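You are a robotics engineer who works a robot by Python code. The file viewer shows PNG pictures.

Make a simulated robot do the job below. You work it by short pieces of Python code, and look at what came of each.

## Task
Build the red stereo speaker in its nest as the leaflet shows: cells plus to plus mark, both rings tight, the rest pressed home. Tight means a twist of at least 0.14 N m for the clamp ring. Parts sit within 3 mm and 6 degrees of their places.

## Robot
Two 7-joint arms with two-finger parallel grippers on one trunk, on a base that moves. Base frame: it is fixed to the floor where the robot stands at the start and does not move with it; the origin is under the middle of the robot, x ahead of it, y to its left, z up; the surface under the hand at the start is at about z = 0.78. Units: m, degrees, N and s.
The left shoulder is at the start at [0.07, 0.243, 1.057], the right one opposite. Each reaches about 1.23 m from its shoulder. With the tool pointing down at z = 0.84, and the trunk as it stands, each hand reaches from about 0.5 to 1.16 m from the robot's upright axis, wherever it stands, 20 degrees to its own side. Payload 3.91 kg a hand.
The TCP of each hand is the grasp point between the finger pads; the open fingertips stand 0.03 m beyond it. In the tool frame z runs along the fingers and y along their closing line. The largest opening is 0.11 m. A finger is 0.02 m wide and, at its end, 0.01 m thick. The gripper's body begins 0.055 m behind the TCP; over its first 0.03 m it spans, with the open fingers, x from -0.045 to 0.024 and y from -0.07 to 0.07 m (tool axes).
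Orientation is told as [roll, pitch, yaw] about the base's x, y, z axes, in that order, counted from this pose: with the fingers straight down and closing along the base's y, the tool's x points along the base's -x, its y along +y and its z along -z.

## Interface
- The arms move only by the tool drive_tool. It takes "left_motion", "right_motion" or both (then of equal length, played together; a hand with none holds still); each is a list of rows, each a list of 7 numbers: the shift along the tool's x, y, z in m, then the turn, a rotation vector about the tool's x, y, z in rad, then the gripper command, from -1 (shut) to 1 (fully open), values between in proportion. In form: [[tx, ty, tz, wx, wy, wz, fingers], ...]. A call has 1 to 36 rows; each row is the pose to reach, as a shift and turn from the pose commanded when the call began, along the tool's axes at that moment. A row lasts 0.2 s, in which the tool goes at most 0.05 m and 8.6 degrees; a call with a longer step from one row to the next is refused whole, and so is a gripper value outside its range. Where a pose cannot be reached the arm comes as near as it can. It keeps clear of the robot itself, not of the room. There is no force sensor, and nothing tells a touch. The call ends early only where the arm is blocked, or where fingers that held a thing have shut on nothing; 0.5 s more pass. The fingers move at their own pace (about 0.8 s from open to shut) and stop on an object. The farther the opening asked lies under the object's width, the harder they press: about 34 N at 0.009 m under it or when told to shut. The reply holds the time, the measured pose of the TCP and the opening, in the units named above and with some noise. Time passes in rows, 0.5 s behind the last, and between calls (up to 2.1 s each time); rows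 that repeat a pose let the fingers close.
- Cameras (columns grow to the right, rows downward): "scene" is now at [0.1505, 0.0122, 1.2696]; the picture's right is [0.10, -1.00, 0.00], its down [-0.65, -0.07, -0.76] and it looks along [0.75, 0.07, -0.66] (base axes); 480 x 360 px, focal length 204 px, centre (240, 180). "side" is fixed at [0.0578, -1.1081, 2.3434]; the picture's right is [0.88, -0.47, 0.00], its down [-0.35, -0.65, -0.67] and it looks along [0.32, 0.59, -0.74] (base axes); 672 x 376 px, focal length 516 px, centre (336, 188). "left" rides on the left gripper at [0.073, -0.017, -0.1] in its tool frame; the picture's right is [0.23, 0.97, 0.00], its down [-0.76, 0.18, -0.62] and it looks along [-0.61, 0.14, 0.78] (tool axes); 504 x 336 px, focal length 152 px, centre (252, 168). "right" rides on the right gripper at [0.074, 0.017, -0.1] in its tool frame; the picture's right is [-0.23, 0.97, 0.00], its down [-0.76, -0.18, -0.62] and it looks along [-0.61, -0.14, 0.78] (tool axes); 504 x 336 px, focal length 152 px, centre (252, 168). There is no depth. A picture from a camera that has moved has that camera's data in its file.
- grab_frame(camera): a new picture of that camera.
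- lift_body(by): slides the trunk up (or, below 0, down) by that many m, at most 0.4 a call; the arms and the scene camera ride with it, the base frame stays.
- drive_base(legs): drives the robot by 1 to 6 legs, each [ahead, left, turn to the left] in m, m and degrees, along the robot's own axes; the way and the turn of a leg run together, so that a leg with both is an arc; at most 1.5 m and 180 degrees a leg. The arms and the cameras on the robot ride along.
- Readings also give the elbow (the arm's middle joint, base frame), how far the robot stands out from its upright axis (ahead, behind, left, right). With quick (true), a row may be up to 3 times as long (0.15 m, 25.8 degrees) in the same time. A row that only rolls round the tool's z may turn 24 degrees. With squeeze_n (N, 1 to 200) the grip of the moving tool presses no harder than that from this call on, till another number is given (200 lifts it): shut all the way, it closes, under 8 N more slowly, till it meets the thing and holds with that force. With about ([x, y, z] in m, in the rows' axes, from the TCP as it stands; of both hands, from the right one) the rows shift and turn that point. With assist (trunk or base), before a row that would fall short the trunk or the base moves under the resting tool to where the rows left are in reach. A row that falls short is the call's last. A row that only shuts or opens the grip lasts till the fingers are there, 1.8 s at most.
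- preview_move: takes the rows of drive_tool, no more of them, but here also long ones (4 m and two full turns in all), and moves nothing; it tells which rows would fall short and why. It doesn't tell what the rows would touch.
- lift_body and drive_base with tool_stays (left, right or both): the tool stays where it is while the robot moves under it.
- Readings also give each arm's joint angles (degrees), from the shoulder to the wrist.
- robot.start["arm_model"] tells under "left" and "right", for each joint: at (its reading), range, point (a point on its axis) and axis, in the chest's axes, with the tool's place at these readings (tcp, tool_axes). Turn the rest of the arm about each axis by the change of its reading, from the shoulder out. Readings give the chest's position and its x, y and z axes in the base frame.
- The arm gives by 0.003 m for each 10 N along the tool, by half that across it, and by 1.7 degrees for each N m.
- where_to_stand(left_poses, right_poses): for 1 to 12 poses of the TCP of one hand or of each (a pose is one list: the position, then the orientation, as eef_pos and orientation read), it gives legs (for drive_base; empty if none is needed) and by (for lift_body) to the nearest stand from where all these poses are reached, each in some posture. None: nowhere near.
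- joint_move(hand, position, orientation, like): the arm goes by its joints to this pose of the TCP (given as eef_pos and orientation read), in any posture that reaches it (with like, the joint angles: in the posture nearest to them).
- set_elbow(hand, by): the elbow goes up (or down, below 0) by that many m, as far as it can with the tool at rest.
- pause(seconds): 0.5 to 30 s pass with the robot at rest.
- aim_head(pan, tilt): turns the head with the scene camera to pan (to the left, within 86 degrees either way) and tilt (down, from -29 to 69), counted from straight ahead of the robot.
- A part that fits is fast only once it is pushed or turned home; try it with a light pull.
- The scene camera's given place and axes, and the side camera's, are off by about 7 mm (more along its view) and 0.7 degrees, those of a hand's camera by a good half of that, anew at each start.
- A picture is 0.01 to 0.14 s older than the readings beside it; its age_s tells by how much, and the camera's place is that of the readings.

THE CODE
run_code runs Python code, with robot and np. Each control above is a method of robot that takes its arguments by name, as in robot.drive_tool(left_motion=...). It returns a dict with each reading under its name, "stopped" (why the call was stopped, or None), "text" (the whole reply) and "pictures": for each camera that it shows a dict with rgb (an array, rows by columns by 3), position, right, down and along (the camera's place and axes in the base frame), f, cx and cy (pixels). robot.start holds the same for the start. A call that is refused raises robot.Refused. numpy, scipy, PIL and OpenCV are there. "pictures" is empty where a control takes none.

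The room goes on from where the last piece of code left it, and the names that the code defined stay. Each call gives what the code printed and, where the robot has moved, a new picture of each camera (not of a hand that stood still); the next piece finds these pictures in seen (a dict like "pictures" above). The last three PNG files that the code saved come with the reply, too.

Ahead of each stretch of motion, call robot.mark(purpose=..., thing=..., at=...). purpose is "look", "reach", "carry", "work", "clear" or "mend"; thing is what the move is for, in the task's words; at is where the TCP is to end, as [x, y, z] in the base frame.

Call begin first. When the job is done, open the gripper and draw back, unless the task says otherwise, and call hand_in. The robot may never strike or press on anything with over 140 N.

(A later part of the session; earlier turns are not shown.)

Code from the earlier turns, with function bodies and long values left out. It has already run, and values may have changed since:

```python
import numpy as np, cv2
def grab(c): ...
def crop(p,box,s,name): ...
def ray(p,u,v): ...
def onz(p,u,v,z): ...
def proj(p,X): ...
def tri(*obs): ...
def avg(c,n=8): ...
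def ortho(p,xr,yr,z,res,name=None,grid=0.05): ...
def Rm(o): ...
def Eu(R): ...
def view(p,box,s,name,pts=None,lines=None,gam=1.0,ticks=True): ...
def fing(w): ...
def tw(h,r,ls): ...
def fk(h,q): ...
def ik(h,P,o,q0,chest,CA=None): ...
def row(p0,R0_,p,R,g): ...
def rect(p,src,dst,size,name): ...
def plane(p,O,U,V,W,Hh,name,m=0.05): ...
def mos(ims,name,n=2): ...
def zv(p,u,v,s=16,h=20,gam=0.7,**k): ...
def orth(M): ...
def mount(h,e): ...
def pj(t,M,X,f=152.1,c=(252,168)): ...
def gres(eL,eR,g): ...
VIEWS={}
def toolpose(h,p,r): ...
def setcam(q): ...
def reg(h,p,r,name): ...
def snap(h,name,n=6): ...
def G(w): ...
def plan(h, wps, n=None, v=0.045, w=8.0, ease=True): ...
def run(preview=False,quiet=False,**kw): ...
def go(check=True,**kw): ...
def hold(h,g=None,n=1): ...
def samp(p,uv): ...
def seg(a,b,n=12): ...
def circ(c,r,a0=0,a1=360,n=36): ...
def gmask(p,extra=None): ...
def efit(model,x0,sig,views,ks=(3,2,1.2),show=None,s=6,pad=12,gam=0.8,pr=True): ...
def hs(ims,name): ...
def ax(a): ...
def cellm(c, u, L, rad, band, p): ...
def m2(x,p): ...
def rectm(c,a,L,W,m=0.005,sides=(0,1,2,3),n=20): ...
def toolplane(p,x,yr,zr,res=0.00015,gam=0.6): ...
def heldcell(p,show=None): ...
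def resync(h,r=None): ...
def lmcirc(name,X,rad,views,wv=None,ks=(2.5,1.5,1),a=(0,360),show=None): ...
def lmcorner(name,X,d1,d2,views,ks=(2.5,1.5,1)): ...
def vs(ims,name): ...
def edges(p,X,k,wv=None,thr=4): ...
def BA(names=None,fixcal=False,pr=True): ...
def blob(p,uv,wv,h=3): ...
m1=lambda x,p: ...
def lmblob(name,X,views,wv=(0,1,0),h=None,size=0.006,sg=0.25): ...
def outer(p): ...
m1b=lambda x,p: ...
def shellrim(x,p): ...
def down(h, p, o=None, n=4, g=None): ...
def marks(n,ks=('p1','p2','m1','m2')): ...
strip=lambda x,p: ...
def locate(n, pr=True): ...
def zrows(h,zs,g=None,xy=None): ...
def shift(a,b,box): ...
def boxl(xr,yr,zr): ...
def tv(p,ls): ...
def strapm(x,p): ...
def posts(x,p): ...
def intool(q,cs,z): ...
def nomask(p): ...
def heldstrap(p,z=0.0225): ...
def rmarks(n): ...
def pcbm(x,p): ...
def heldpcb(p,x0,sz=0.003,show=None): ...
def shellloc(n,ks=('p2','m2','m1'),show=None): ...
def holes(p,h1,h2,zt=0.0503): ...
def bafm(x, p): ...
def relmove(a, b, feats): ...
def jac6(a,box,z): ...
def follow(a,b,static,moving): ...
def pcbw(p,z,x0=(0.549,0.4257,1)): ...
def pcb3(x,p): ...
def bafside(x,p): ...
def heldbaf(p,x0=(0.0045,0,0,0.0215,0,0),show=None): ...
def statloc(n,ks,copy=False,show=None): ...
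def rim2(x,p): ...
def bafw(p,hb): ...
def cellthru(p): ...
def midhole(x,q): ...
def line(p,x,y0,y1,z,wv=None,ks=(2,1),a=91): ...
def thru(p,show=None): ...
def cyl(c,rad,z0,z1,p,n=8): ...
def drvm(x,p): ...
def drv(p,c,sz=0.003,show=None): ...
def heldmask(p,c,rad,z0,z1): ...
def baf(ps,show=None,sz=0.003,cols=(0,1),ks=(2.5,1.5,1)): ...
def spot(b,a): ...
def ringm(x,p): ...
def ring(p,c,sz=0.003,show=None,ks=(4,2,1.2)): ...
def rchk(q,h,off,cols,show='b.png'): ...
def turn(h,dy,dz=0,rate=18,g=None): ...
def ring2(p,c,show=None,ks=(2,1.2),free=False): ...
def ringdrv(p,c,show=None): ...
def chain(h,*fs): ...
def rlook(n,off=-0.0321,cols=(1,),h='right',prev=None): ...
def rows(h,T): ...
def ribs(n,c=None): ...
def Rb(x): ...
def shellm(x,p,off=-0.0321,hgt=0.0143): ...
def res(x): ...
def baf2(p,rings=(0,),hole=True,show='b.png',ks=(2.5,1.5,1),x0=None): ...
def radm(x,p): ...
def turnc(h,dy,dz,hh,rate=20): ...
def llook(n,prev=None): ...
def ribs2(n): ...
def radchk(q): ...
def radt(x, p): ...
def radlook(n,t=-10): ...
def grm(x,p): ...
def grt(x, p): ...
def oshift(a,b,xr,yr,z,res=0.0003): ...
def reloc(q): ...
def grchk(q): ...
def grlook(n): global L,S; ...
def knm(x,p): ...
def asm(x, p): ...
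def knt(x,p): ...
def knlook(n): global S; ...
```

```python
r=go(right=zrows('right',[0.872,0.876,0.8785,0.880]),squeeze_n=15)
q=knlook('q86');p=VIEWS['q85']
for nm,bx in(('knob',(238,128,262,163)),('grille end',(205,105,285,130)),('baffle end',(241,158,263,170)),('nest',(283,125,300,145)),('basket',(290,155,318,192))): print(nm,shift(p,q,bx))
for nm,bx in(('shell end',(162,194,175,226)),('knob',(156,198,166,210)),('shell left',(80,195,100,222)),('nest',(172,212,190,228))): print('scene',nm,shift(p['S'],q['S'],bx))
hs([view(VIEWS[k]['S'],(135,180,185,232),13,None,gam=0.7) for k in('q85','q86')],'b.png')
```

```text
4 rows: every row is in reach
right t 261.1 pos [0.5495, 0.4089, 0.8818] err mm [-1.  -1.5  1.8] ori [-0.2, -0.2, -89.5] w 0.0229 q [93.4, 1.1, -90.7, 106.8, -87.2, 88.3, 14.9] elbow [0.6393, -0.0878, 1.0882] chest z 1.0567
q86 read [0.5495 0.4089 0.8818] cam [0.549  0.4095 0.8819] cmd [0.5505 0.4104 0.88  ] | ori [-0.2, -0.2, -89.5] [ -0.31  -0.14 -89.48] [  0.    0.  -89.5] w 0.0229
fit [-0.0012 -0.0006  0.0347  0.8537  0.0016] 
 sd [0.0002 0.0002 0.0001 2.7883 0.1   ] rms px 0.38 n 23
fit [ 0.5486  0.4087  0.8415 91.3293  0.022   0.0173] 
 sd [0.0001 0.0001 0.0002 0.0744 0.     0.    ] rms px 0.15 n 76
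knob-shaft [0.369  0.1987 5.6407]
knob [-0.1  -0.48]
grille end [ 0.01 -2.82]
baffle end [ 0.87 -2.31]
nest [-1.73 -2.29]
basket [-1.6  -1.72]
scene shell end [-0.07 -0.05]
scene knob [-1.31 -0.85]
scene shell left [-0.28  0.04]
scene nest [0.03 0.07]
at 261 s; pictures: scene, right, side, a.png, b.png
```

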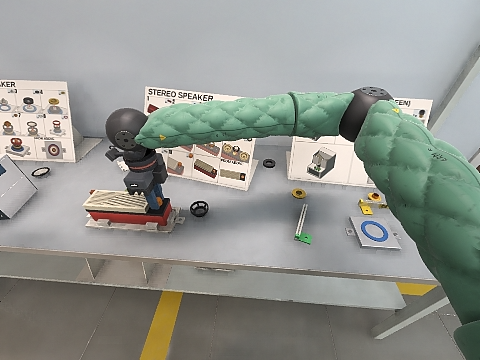

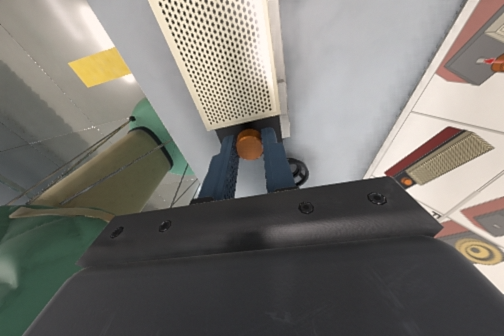

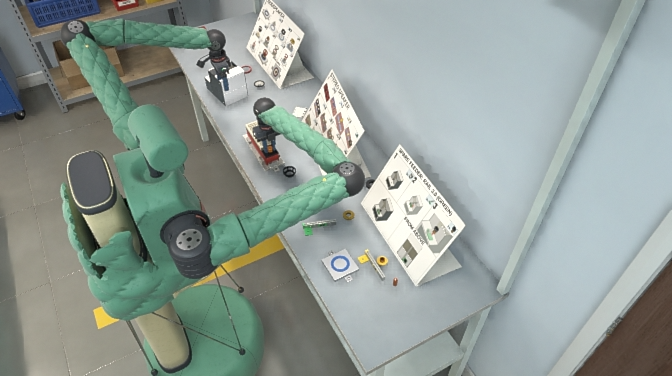

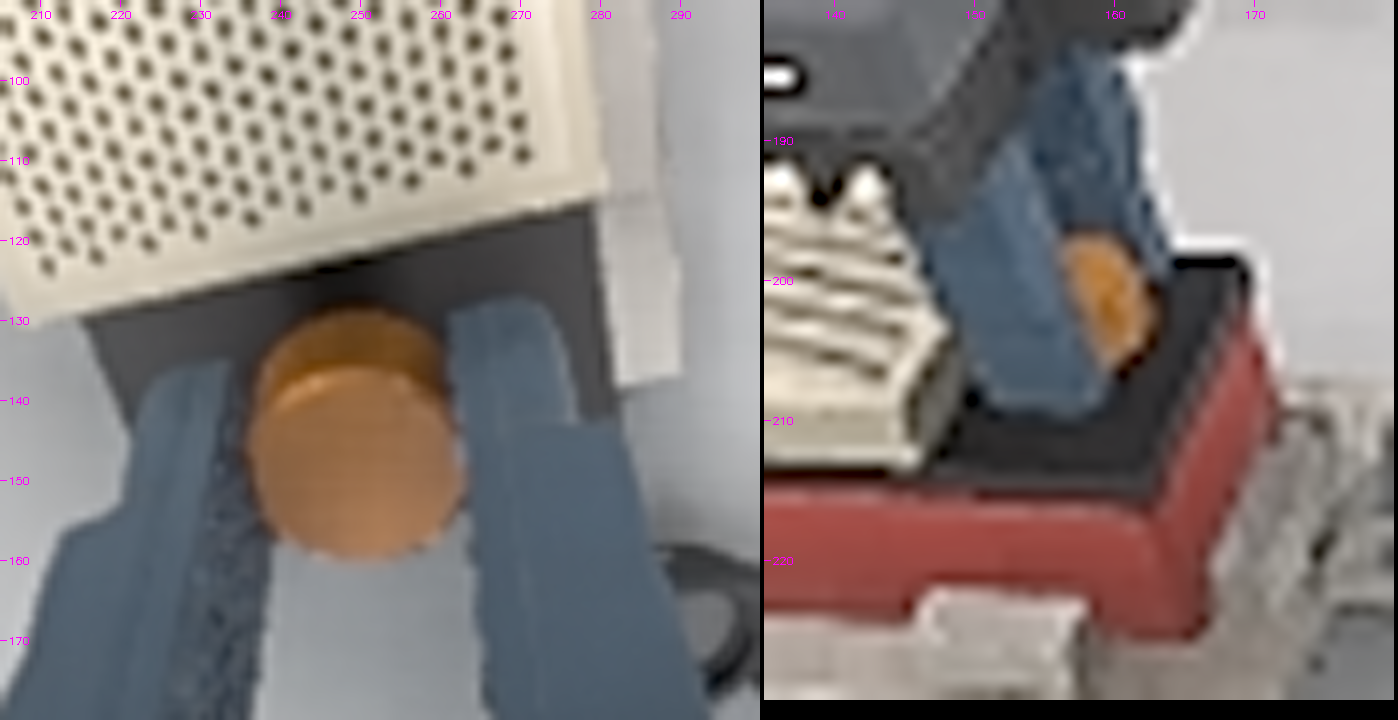

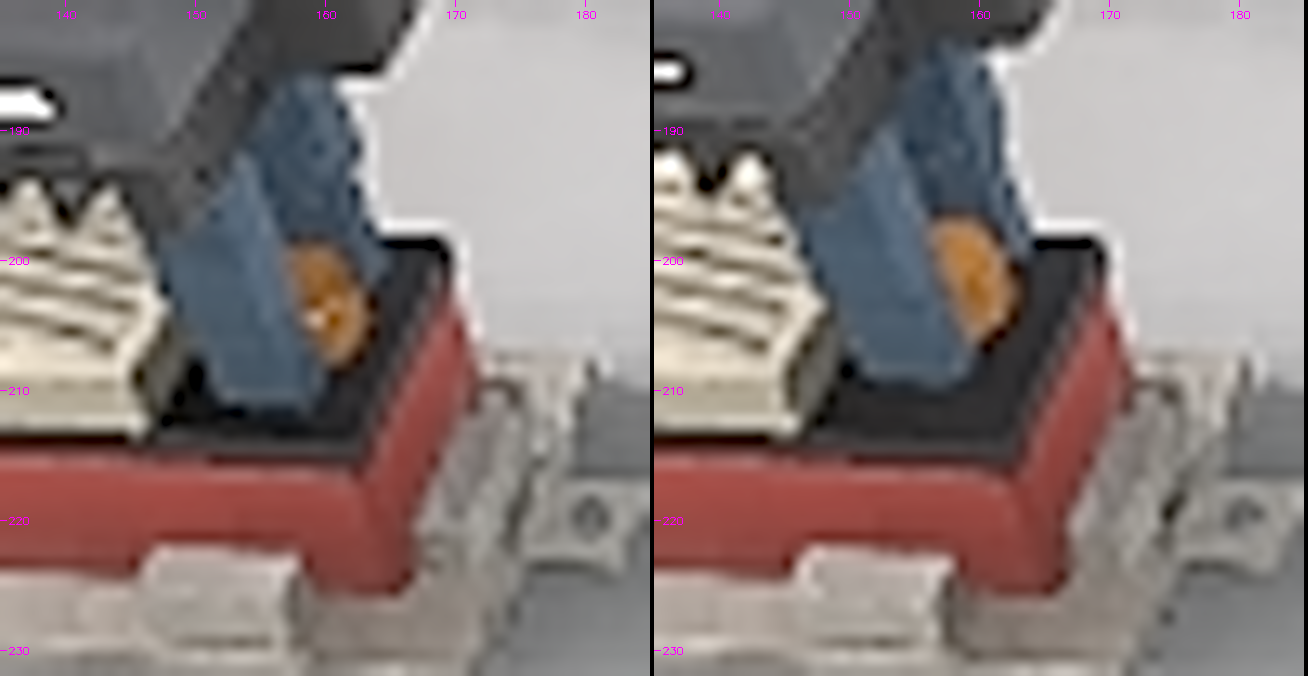

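```python
for k,p in VIEWS.items():
    if k[0]=='q' and int(k[1:].rstrip('w'))<40 or k[0]=='l' and int(k[1:].rstrip('w'))<37: print(k,np.round(p['P'],4),round(Eu(p['R'])[2]),p['w'],None if p['cmd'] is None else round(p['cmd'][0][2],4))
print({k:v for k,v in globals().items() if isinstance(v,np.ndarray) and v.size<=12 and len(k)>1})
```

```text
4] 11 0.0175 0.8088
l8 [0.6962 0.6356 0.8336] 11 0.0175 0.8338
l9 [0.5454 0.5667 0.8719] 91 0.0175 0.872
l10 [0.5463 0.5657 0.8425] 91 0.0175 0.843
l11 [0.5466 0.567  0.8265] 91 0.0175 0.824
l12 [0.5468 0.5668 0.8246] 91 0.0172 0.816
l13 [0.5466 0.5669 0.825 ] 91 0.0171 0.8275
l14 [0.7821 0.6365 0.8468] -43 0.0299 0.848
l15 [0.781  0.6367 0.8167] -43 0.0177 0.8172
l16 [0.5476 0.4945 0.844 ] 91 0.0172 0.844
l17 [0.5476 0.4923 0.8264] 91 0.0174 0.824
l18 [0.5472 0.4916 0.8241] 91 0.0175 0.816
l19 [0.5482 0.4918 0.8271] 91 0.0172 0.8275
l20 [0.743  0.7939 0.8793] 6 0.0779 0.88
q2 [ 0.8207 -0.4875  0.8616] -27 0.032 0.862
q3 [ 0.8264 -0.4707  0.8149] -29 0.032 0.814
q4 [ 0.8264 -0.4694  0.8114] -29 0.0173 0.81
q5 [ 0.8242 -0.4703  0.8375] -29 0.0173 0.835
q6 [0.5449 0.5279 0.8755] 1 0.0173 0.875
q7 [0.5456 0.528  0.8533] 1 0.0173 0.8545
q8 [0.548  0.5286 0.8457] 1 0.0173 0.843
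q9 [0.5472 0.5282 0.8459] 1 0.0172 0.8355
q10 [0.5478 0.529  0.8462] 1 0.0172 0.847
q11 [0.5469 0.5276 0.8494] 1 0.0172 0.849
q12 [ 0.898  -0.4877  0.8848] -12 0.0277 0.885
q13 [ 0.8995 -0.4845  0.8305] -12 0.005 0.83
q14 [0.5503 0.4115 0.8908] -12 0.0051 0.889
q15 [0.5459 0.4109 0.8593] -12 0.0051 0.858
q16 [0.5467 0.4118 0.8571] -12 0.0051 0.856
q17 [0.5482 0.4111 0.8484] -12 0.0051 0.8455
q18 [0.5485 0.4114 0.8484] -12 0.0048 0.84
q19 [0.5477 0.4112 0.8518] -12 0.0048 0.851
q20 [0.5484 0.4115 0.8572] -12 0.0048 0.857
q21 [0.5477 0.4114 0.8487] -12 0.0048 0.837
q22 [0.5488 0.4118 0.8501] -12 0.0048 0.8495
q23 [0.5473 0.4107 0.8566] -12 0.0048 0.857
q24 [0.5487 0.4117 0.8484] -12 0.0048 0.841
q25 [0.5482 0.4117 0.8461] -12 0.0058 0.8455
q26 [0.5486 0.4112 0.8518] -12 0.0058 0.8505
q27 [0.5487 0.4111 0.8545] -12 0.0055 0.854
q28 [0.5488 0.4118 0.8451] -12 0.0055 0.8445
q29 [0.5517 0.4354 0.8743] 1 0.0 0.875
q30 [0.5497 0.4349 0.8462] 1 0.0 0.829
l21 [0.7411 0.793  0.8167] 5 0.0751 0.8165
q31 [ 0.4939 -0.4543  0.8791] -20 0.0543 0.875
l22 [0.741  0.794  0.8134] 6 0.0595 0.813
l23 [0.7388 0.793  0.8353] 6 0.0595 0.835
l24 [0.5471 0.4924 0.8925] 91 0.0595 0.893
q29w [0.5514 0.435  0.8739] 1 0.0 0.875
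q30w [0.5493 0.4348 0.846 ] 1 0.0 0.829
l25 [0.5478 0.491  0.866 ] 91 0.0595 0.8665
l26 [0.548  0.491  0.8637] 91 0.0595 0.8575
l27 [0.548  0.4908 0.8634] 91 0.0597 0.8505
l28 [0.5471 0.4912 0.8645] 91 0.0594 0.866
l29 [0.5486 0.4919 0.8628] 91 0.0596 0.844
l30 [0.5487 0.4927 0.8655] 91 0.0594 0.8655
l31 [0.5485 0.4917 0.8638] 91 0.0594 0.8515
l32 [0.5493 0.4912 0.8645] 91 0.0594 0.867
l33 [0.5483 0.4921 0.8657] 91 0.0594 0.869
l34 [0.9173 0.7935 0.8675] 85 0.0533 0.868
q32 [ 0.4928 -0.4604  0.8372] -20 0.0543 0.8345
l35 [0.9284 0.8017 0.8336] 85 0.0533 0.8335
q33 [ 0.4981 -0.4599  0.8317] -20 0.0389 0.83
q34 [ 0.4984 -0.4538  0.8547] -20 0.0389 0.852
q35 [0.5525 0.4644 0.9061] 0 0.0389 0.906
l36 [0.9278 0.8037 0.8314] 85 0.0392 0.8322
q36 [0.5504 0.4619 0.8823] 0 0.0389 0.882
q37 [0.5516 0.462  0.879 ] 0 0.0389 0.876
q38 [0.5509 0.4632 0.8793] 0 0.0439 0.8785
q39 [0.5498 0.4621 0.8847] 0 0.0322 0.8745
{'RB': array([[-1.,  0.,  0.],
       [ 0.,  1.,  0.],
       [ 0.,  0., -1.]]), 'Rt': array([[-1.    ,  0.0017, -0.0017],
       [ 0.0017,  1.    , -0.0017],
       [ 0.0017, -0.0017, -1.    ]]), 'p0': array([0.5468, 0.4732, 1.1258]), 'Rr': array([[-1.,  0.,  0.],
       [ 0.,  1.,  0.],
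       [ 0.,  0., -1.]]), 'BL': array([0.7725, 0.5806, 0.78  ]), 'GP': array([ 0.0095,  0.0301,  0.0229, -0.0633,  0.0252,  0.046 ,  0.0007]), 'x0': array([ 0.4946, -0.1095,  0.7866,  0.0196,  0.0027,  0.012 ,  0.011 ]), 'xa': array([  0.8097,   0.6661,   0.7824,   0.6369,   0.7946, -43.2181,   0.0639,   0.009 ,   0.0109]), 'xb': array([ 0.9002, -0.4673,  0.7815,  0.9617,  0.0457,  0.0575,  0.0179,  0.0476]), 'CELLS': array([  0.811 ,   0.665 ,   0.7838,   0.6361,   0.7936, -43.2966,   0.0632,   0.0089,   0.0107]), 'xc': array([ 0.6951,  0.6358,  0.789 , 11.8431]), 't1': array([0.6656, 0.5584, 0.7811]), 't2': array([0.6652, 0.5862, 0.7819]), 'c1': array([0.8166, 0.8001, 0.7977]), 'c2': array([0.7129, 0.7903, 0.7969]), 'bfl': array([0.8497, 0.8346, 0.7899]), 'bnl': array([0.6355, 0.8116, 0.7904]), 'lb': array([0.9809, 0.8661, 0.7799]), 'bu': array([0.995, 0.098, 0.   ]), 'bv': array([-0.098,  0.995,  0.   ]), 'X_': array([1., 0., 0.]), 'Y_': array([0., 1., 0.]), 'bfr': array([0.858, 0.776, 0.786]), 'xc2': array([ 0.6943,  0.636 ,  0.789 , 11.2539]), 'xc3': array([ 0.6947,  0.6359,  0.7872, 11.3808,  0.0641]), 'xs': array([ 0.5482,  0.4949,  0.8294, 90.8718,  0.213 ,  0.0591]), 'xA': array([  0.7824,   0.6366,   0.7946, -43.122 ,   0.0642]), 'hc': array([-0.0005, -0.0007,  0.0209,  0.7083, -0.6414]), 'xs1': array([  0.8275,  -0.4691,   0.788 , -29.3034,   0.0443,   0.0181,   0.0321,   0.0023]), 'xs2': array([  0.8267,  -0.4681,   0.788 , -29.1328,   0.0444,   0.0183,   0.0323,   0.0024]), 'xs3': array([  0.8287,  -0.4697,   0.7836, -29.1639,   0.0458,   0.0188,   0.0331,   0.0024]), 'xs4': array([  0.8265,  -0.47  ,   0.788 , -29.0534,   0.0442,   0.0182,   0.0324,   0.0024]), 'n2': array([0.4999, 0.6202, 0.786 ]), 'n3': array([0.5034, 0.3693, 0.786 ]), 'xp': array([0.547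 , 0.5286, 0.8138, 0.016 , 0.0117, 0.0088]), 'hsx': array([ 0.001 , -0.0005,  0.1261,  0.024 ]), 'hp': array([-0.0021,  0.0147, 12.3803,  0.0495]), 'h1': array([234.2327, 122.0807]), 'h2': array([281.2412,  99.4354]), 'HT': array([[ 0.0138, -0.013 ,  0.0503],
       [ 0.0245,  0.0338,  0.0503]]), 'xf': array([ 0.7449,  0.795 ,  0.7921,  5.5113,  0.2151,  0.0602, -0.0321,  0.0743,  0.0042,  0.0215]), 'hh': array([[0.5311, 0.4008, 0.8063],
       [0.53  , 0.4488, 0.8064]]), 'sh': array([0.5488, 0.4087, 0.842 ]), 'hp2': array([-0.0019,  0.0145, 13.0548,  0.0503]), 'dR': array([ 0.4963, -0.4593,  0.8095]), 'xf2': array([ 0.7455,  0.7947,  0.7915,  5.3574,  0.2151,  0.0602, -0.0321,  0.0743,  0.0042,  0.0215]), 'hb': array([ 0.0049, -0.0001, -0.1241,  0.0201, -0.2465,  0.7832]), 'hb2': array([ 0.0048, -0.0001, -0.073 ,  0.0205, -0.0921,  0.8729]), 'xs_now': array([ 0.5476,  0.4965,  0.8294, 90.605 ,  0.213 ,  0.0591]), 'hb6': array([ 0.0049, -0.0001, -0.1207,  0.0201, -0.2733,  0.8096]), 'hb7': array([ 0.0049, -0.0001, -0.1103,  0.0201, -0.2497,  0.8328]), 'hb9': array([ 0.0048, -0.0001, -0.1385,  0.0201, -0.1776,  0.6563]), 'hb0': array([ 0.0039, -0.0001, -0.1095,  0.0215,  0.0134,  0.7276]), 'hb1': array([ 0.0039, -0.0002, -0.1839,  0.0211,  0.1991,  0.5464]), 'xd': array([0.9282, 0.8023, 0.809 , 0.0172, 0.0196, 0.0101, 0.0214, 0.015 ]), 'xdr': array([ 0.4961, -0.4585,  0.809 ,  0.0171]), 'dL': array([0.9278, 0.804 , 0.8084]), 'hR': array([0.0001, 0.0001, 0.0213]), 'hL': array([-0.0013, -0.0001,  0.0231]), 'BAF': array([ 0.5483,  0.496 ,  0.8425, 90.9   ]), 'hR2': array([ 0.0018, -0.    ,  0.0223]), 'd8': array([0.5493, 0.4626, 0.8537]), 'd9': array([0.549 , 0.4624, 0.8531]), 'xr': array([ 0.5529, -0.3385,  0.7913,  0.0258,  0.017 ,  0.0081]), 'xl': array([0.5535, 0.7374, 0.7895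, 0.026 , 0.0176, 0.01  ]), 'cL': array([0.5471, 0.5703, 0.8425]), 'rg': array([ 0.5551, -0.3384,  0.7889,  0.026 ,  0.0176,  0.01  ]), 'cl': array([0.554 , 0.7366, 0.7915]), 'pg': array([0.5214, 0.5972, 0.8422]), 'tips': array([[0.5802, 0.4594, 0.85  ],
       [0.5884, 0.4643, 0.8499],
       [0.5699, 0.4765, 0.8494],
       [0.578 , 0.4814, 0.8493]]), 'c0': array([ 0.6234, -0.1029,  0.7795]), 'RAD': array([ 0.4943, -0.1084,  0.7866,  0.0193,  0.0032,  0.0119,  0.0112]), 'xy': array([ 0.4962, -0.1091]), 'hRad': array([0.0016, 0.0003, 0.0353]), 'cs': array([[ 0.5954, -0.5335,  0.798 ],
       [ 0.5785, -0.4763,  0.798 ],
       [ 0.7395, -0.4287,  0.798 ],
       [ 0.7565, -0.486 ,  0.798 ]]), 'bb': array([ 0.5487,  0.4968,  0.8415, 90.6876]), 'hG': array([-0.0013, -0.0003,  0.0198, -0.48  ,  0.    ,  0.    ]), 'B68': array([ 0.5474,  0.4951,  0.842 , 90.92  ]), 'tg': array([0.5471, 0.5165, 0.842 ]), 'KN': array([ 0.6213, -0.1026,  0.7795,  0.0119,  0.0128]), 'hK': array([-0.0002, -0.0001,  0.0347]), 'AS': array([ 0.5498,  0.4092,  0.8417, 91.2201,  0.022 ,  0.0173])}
at 261 s; pictures: none, as the robot has not moved
```

```python
hs([view(VIEWS['q12'],(190,70,330,180),5,None,gam=0.7),view(VIEWS['q29'],(160,70,320,190),5,None,gam=0.6)],'a.png')
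hs([view(VIEWS['q14'],(170,70,350,200),4,None,gam=0.6),view(VIEWS['l16'],(190,0,340,110),5,None,gam=0.6)],'b.png')
hs([view(VIEWS['q6'],(90,90,260,215),7,None,gam=0.6)],'c.png')
```

```text
at 261 s; pictures: a.png, b.png, c.png
```

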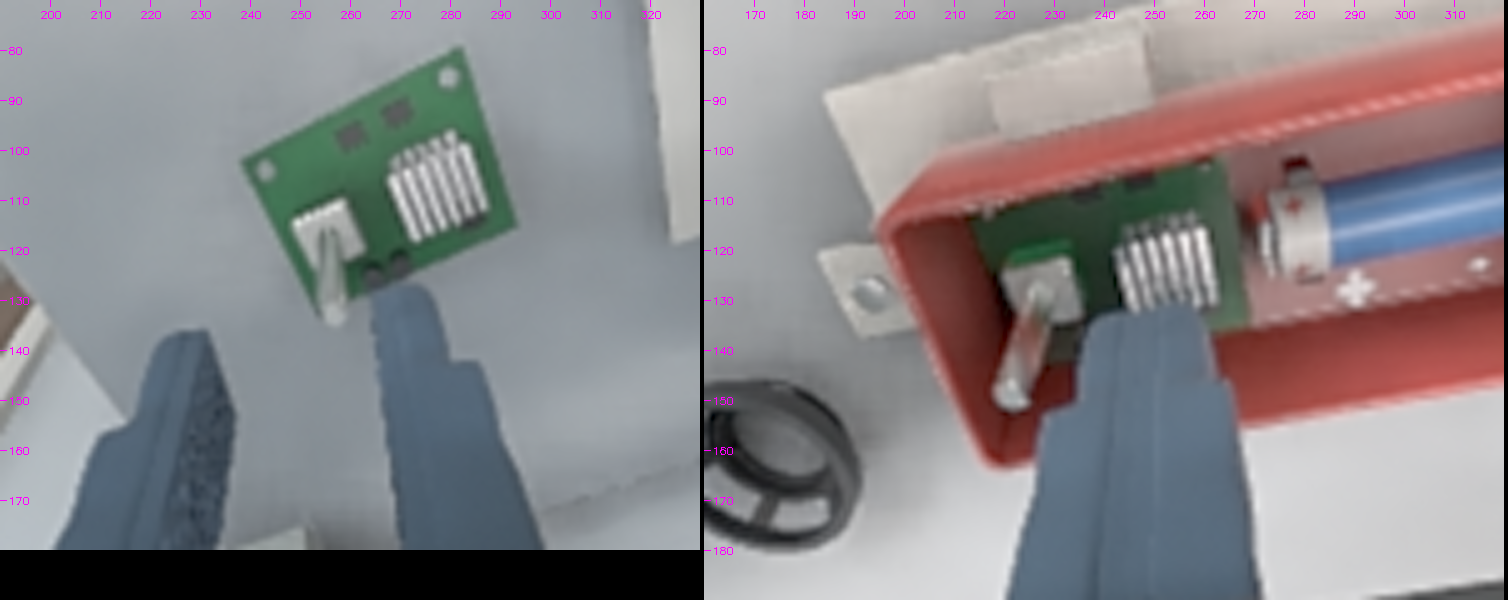

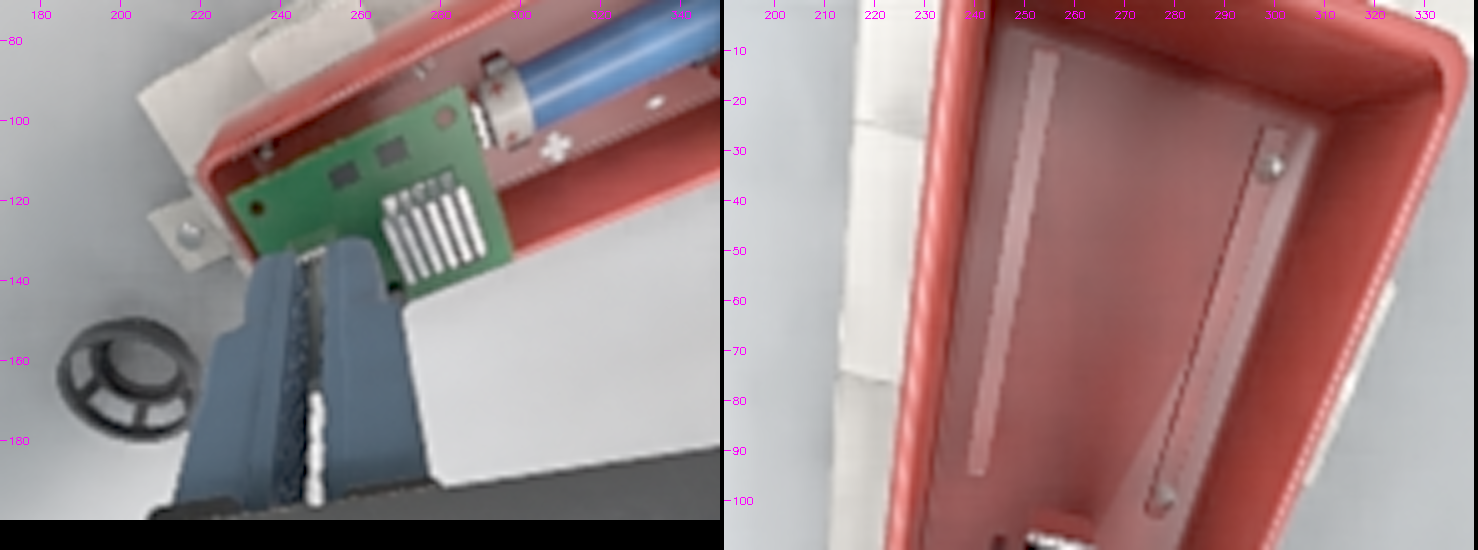

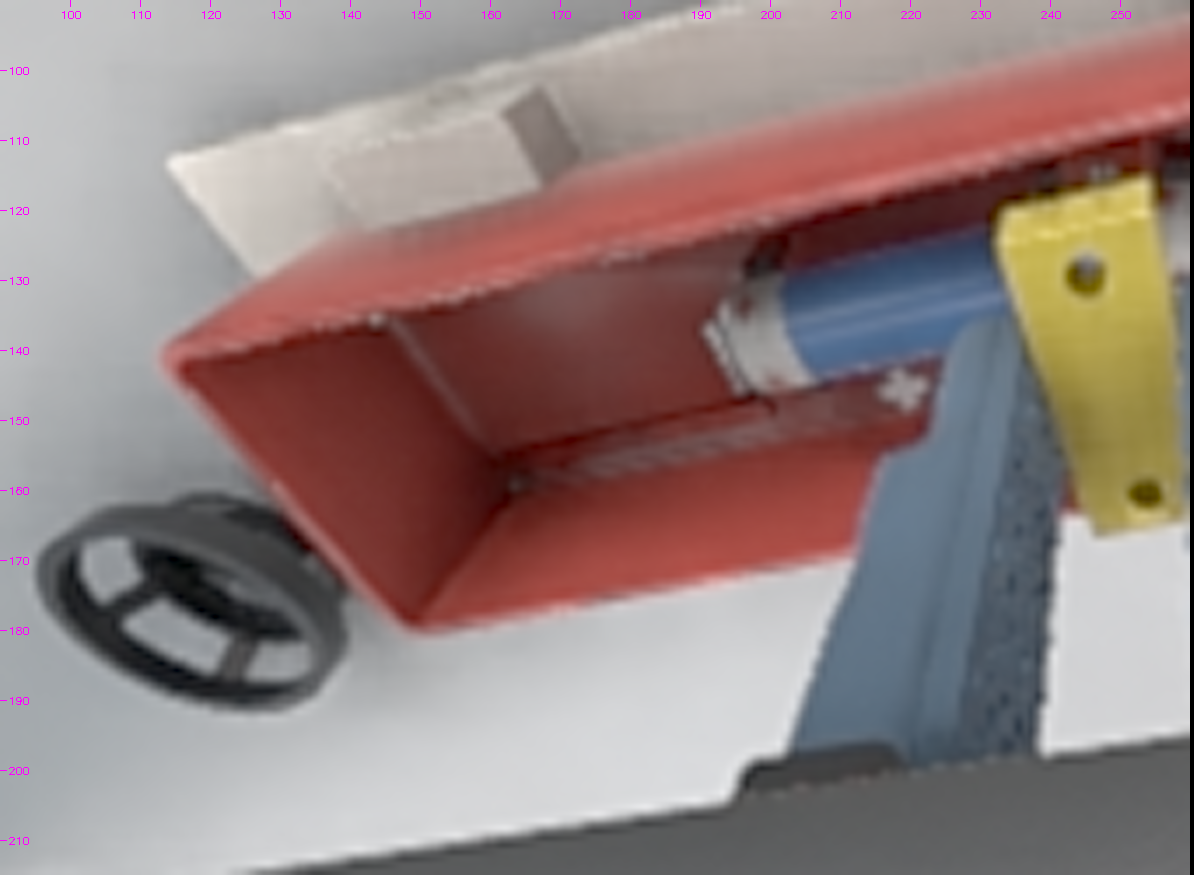

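```python
robot.mark(purpose='work',thing='knob',at=[0.549,0.409,0.888])
r=go(right=zrows('right',[0.883,0.886,0.888],xy=[0.5503,0.4103]),squeeze_n=28)
def cmpk(p,q):
    for nm,bx in(('knob',(238,128,262,163)),('grille end',(205,105,285,130)),('nest',(283,125,300,145))): print(nm,shift(p,q,bx))
    for nm,bx in(('shell end',(164,194,175,226)),('shell left',(80,195,100,222)),('nest',(172,212,190,228))): print('scene',nm,shift(p['S'],q['S'],bx))
q=knlook('q87');cmpk(VIEWS['q86'],q)
```

```text
3 rows: every row is in reach
right t 262.0 pos [0.5491, 0.4078, 0.8889] err mm [-1.2 -2.5  0.9] ori [-0.3, -0.2, -89.5] w 0.0229 q [93.7, 1.2, -90.3, 106.9, -86.6, 88.7, 14.9] elbow [0.64, -0.0848, 1.0938] chest z 1.0567
q87 read [0.5491 0.4078 0.8889] cam [0.5493 0.4091 0.8896] cmd [0.5503 0.4103 0.888 ] | ori [-0.3, -0.2, -89.5] [ -0.23  -0.14 -89.36] [  0.    0.  -89.5] w 0.0229
fit [-0.0014 -0.0005  0.0347  1.02    0.0029] 
 sd [0.0002 0.0002 0.0001 2.7443 0.1   ] rms px 0.42 n 29
fit [ 0.5494  0.4087  0.8416 91.3441  0.022   0.0173] 
 sd [0.0001 0.0001 0.0002 0.075  0.     0.    ] rms px 0.16 n 77
knob-shaft [-0.5017 -0.5746 12.9392]
knob [ 0.01 -0.23]
grille end [ 1.73 -4.56]
nest [-0.   -3.18]
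scene shell end [0.01 0.02]
scene shell left [-0.01 -0.01]
scene nest [0.04 0.04]
at 262 s; pictures: scene, right, side, a.png
```

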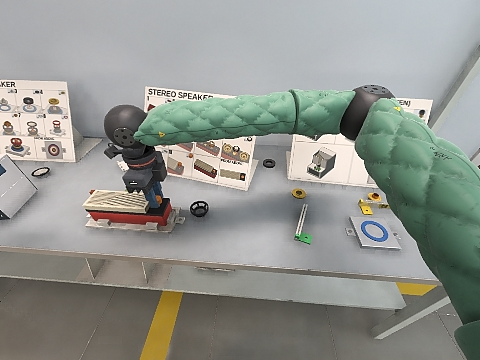

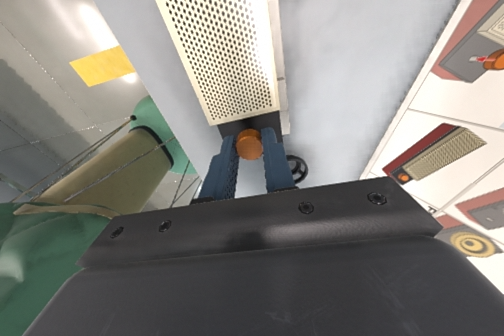

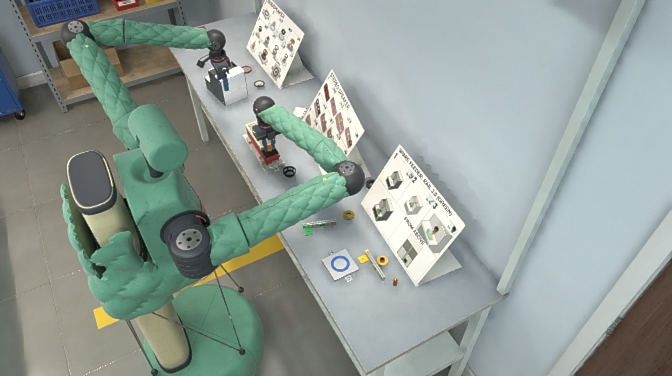

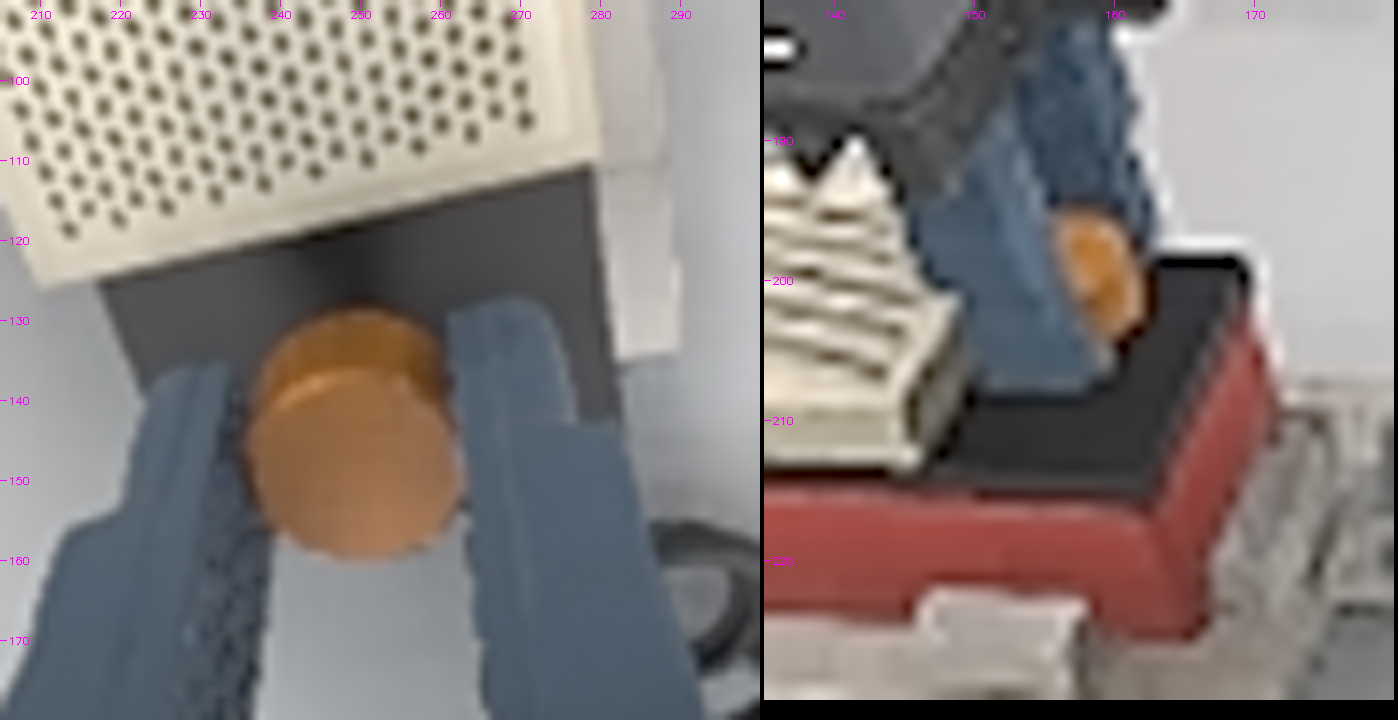

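```python
r=go(right=zrows('right',[0.8905,0.893,0.8945],xy=[0.5504,0.4106]))
q=knlook('q88');cmpk(VIEWS['q87'],q)
```

```text
3 rows: every row is in reach
right t 262.8 pos [0.5484, 0.4088, 0.8938] err mm [-2.  -1.8 -0.7] ori [-0.2, -0.2, -89.5] w 0.0229 q [94.0, 1.2, -90.0, 107.0, -86.2, 89.0, 15.1] elbow [0.6367, -0.0873, 1.0975] chest z 1.0566
q88 read [0.5484 0.4088 0.8938] cam [0.549  0.4087 0.8946] cmd [0.5504 0.4106 0.8945] | ori [-0.2, -0.2, -89.5] [ -0.32  -0.22 -89.5 ] [  0.    0.  -89.5] w 0.0229
fit [-0.0014 -0.0004  0.0347  0.4261  0.0018] 
 sd [0.0002 0.0002 0.0001 2.7572 0.1   ] rms px 0.41 n 26
fit [ 0.5494  0.4095  0.8422 91.2495  0.022   0.0173] 
 sd [0.0001 0.0001 0.0002 0.0739 0.     0.    ] rms px 0.15 n 79
knob-shaft [-0.9813 -1.1339 17.3194]
knob [0.05 0.05]
grille end [ 0.79 -2.63]
nest [-0.09 -2.06]
scene shell end [ 0.   -0.08]
scene shell left [ 0.02 -0.01]
scene nest [-0.02 -0.03]
at 263 s; pictures: scene, right, side, a.png
```

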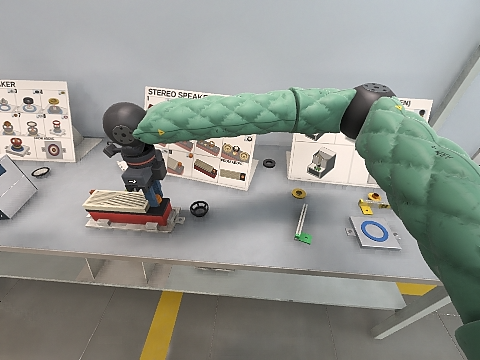

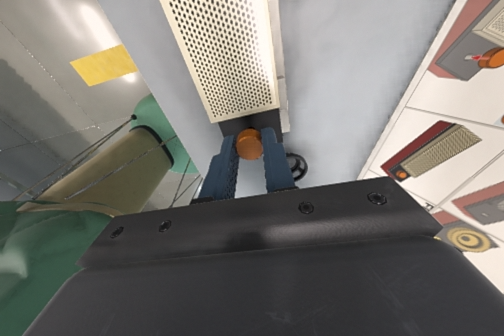

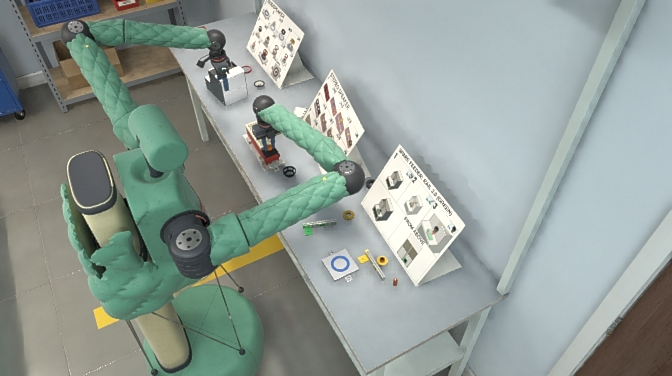

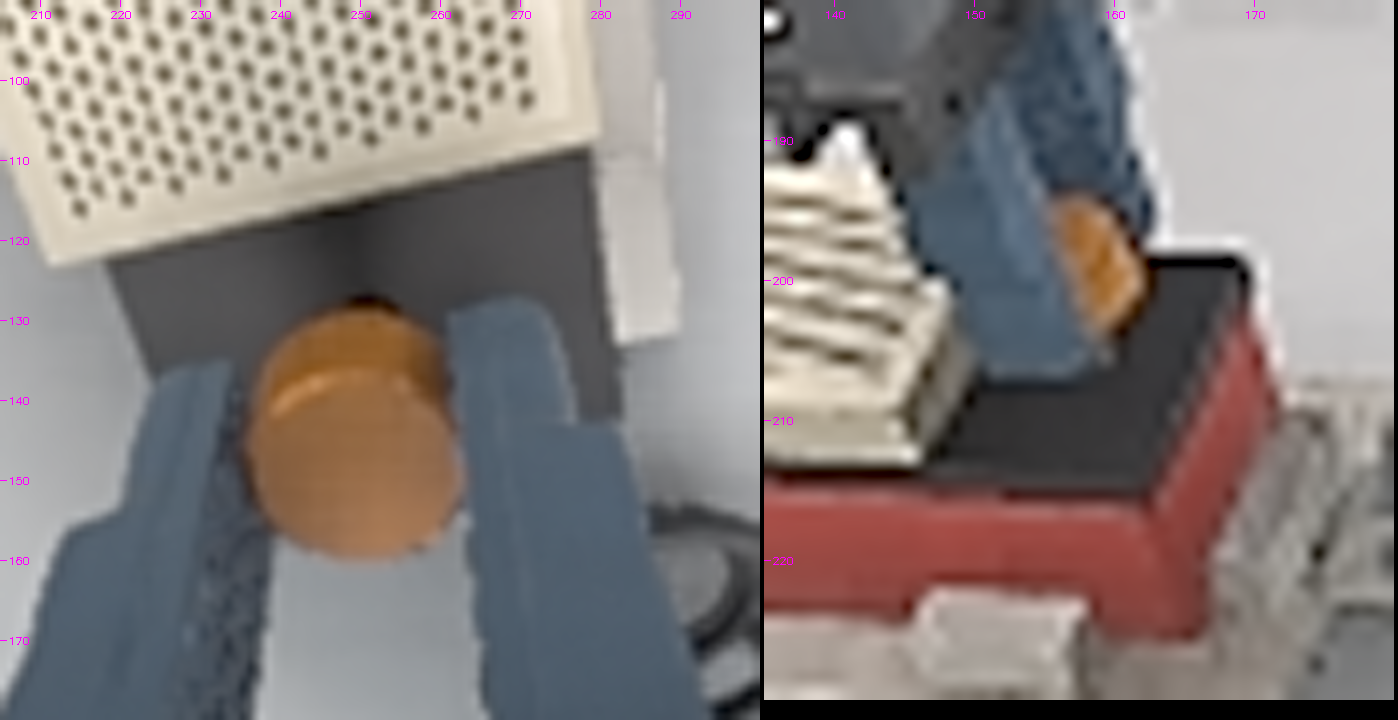

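```python
r=go(right=zrows('right',[0.897,0.8995,0.901],xy=[0.5508,0.4112]))
q=knlook('q89');cmpk(VIEWS['q88'],q)
hs([view(VIEWS[k]['S'],(145,188,175,218),15,None,gam=0.7) for k in('q87','q88','q89')],'b.png')
```

```text
3 rows: every row is in reach
right t 263.6 pos [0.5488, 0.4105, 0.8989] err mm [-2.  -0.7 -2.1] ori [-0.3, -0.2, -89.5] w 0.0229 q [94.3, 1.1, -89.6, 106.7, -85.8, 89.2, 14.9] elbow [0.6396, -0.0885, 1.0998] chest z 1.0567
q89 read [0.5488 0.4105 0.8989] cam [0.5491 0.4093 0.8998] cmd [0.5508 0.4112 0.901 ] | ori [-0.3, -0.2, -89.5] [ -0.42  -0.32 -89.44] [  0.    0.  -89.5] w 0.0229
fit [-0.0013 -0.0004  0.0347  0.1128  0.001 ] 
 sd [0.0002 0.0002 0.0001 2.7523 0.1   ] rms px 0.39 n 25
fit [ 0.5496  0.4105  0.846  91.2537  0.022   0.0173] 
 sd [0.0001 0.0001 0.0002 0.095  0.     0.    ] rms px 0.27 n 80
knob-shaft [-0.9586 -0.9769 18.6977]
knob [-0.05 -0.1 ]
grille end [-0.02 -0.4 ]
nest [-0.52 -0.58]
scene shell end [-0.53 -1.64]
scene shell left [ 0.1  -0.29]
scene nest [-0.17  0.02]
at 264 s; pictures: scene, right, side, a.png, b.png
```

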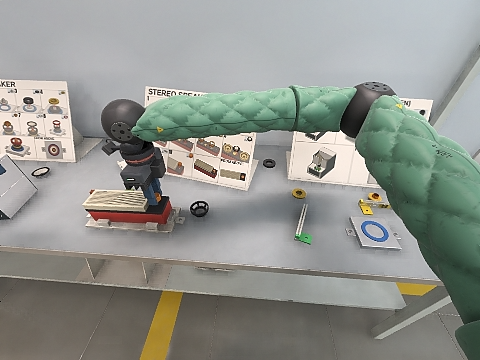

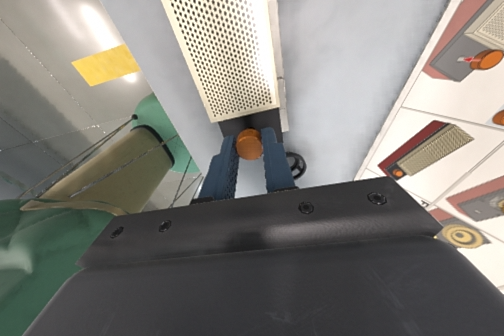

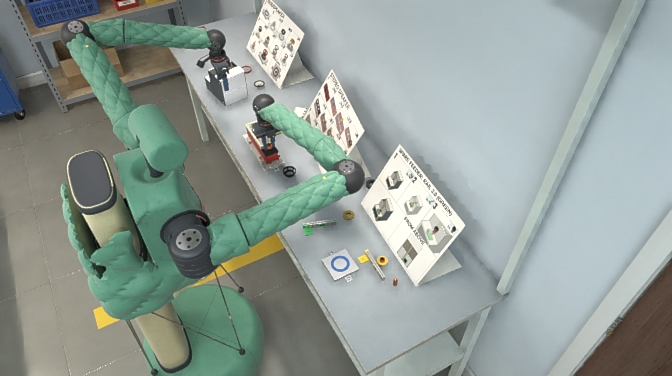

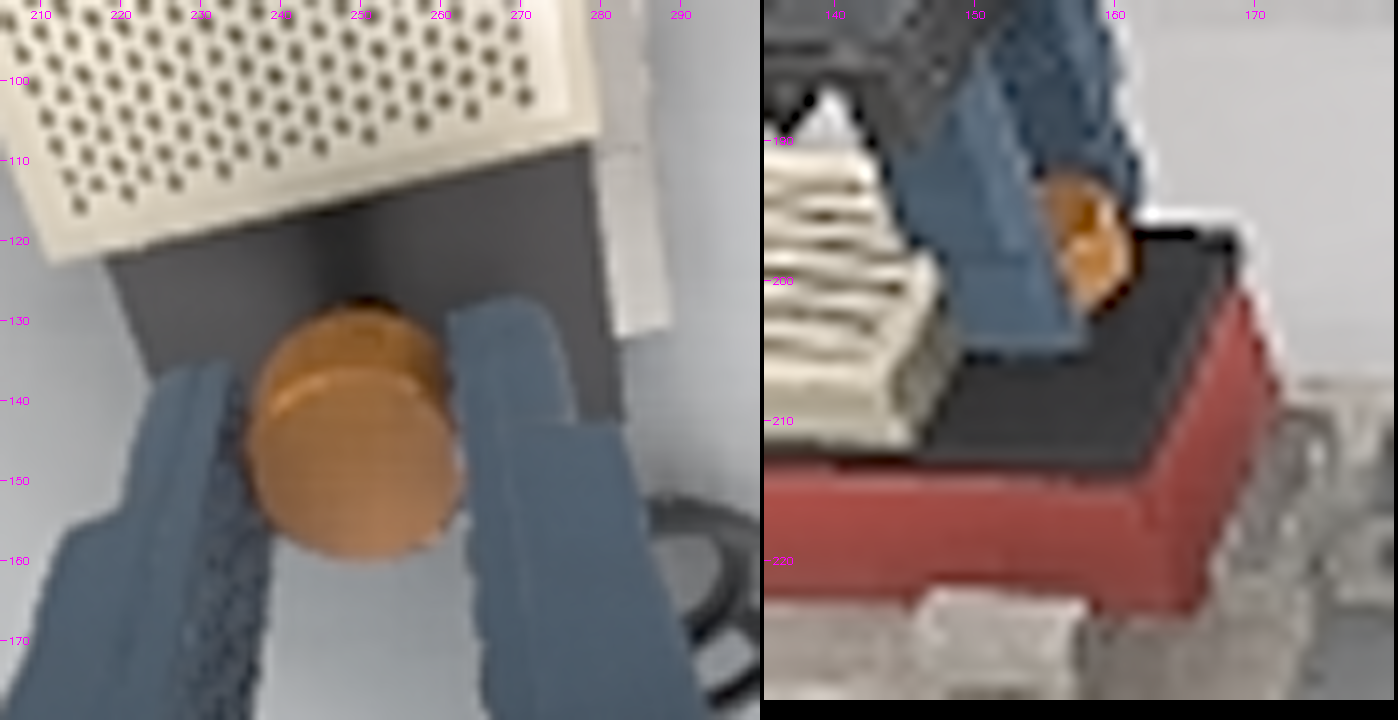

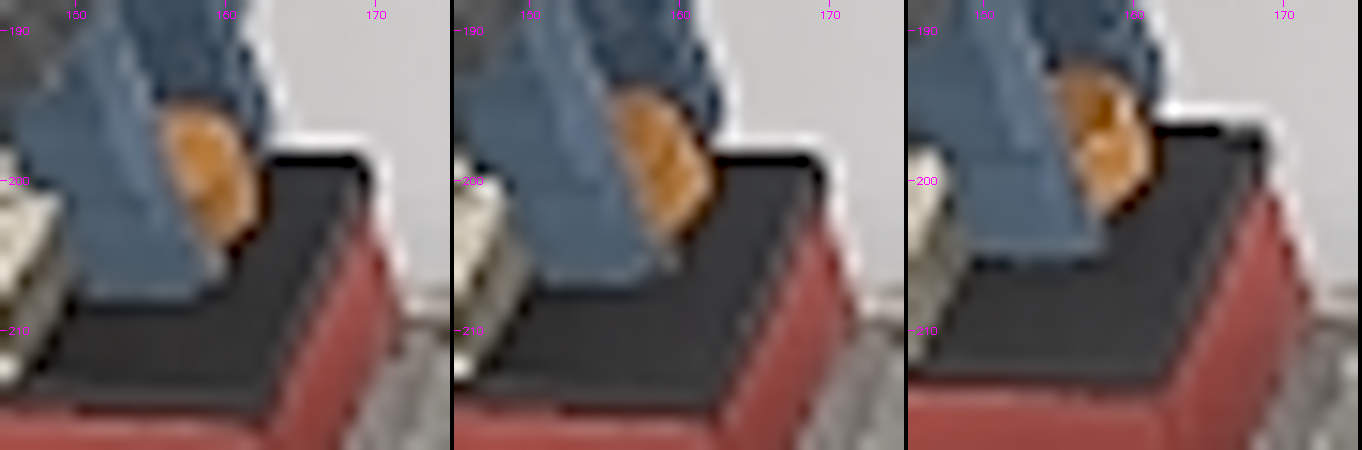

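```python
robot.mark(purpose='mend',thing='board with its knob',at=[0.549,0.409,0.877])
r=go(right=zrows('right',[0.898,0.895,0.892,0.888,0.8845,0.883],xy=[0.5506,0.4107]))
q=knlook('q90');cmpk(VIEWS['q86'],q)
```

```text
6 rows: every row is in reach
right t 265.3 pos [0.5478, 0.4093, 0.8833] err mm [-2.8 -1.4  0.3] ori [-0.3, -0.1, -89.5] w 0.0229 q [93.4, 1.1, -90.7, 106.9, -87.0, 88.4, 15.0] elbow [0.639, -0.086, 1.0902] chest z 1.0567
q90 read [0.5478 0.4093 0.8833] cam [0.5485 0.4104 0.8841] cmd [0.5506 0.4107 0.883 ] | ori [-0.3, -0.1, -89.5] [ -0.34  -0.23 -89.44] [  0.    0.  -89.5] w 0.0229
fit [-0.0014 -0.0005  0.0347  0.6731  0.0021] 
 sd [0.0002 0.0002 0.0001 2.7498 0.1   ] rms px 0.40 n 27
fit [ 0.5491  0.4092  0.8421 91.0905  0.022   0.0173] 
 sd [0.0001 0.0001 0.0002 0.0777 0.     0.    ] rms px 0.16 n 74
knob-shaft [-1.2545  0.3256  6.9289]
knob [-0.11 -0.15]
grille end [-0.35  1.02]
nest [ 1.   -0.73]
scene shell end [ 0.14 -0.05]
scene shell left [ 0.37 -0.16]
scene nest [0.   0.04]
at 265 s; pictures: scene, right, side, a.png
```

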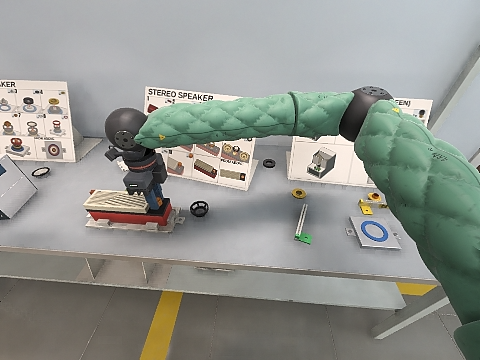

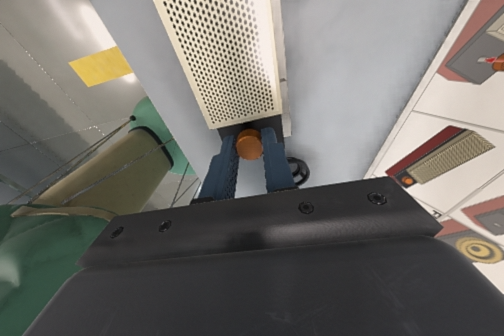

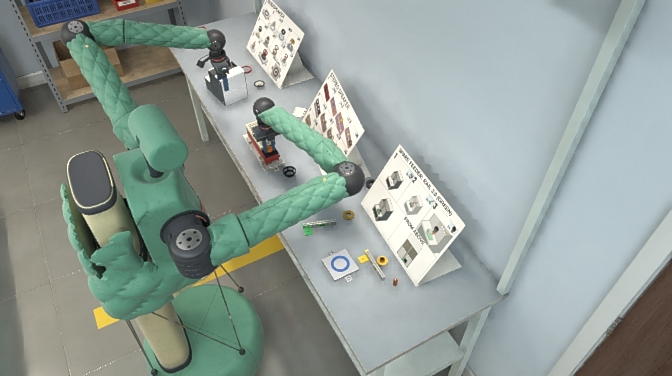

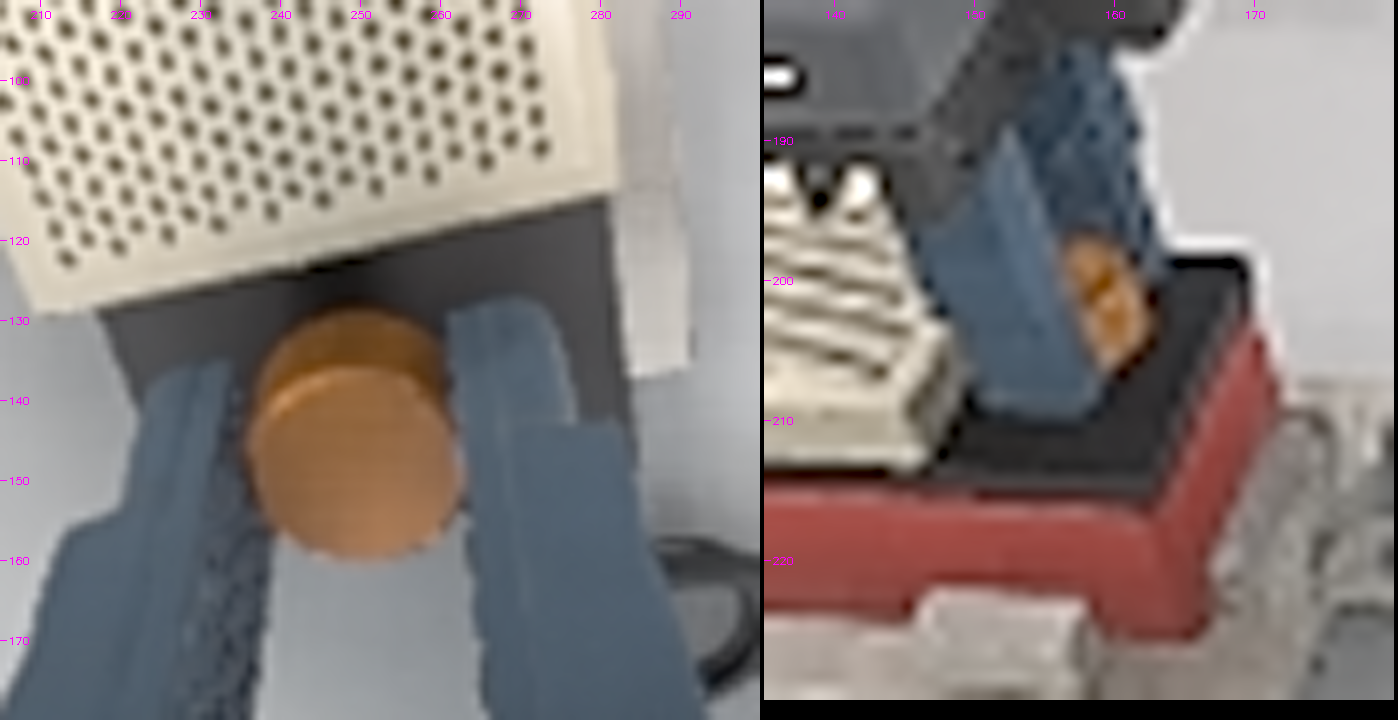

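```python
r=go(right=zrows('right',[0.8828,0.8815,0.8795,0.8775,0.8755],xy=[0.5516,0.4105]),squeeze_n=15)
q=knlook('q91');cmpk(VIEWS['q85'],q);print('scene knob',shift(VIEWS['q85']['S'],q['S'],(158,198,166,210)))
hs([view(VIEWS[k]['S'],(145,188,175,218),15,None,gam=0.7) for k in('q84','q85','q91')],'b.png')
```

```text
5 rows: every row is in reach
right t 266.5 pos [0.5491, 0.4082, 0.8764] err mm [-2.5 -2.3  0.9] ori [-0.4, -0.3, -89.5] w 0.0231 q [93.0, 1.1, -91.1, 106.8, -87.5, 88.0, 14.9] elbow [0.6412, -0.0886, 1.0867] chest z 1.0567
q91 read [0.5491 0.4082 0.8764] cam [0.5505 0.4094 0.8759] cmd [0.5516 0.4105 0.8755] | ori [-0.4, -0.3, -89.5] [ -0.35  -0.23 -89.48] [  0.    0.  -89.5] w 0.0231
fit [-0.0012 -0.0006  0.0347 -0.2822 -0.0005] 
 sd [0.0002 0.0002 0.0001 2.7797 0.1   ] rms px 0.23 n 19
fit [ 0.5495  0.4081  0.8418 91.1154  0.022   0.0173] 
 sd [0.0001 0.0001 0.0001 0.0782 0.     0.    ] rms px 0.18 n 74
knob-shaft [ 0.0166  0.3645 -0.3347]
knob [-0.07 -0.09]
grille end [-0.23  0.25]
nest [-0.45 -0.19]
scene shell end [ 0.14 -0.02]
scene shell left [ 0.2  -0.12]
scene nest [0.02 0.12]
scene knob [ 0.05 -0.2 ]
at 267 s; pictures: scene, right, side, a.png, b.png
```

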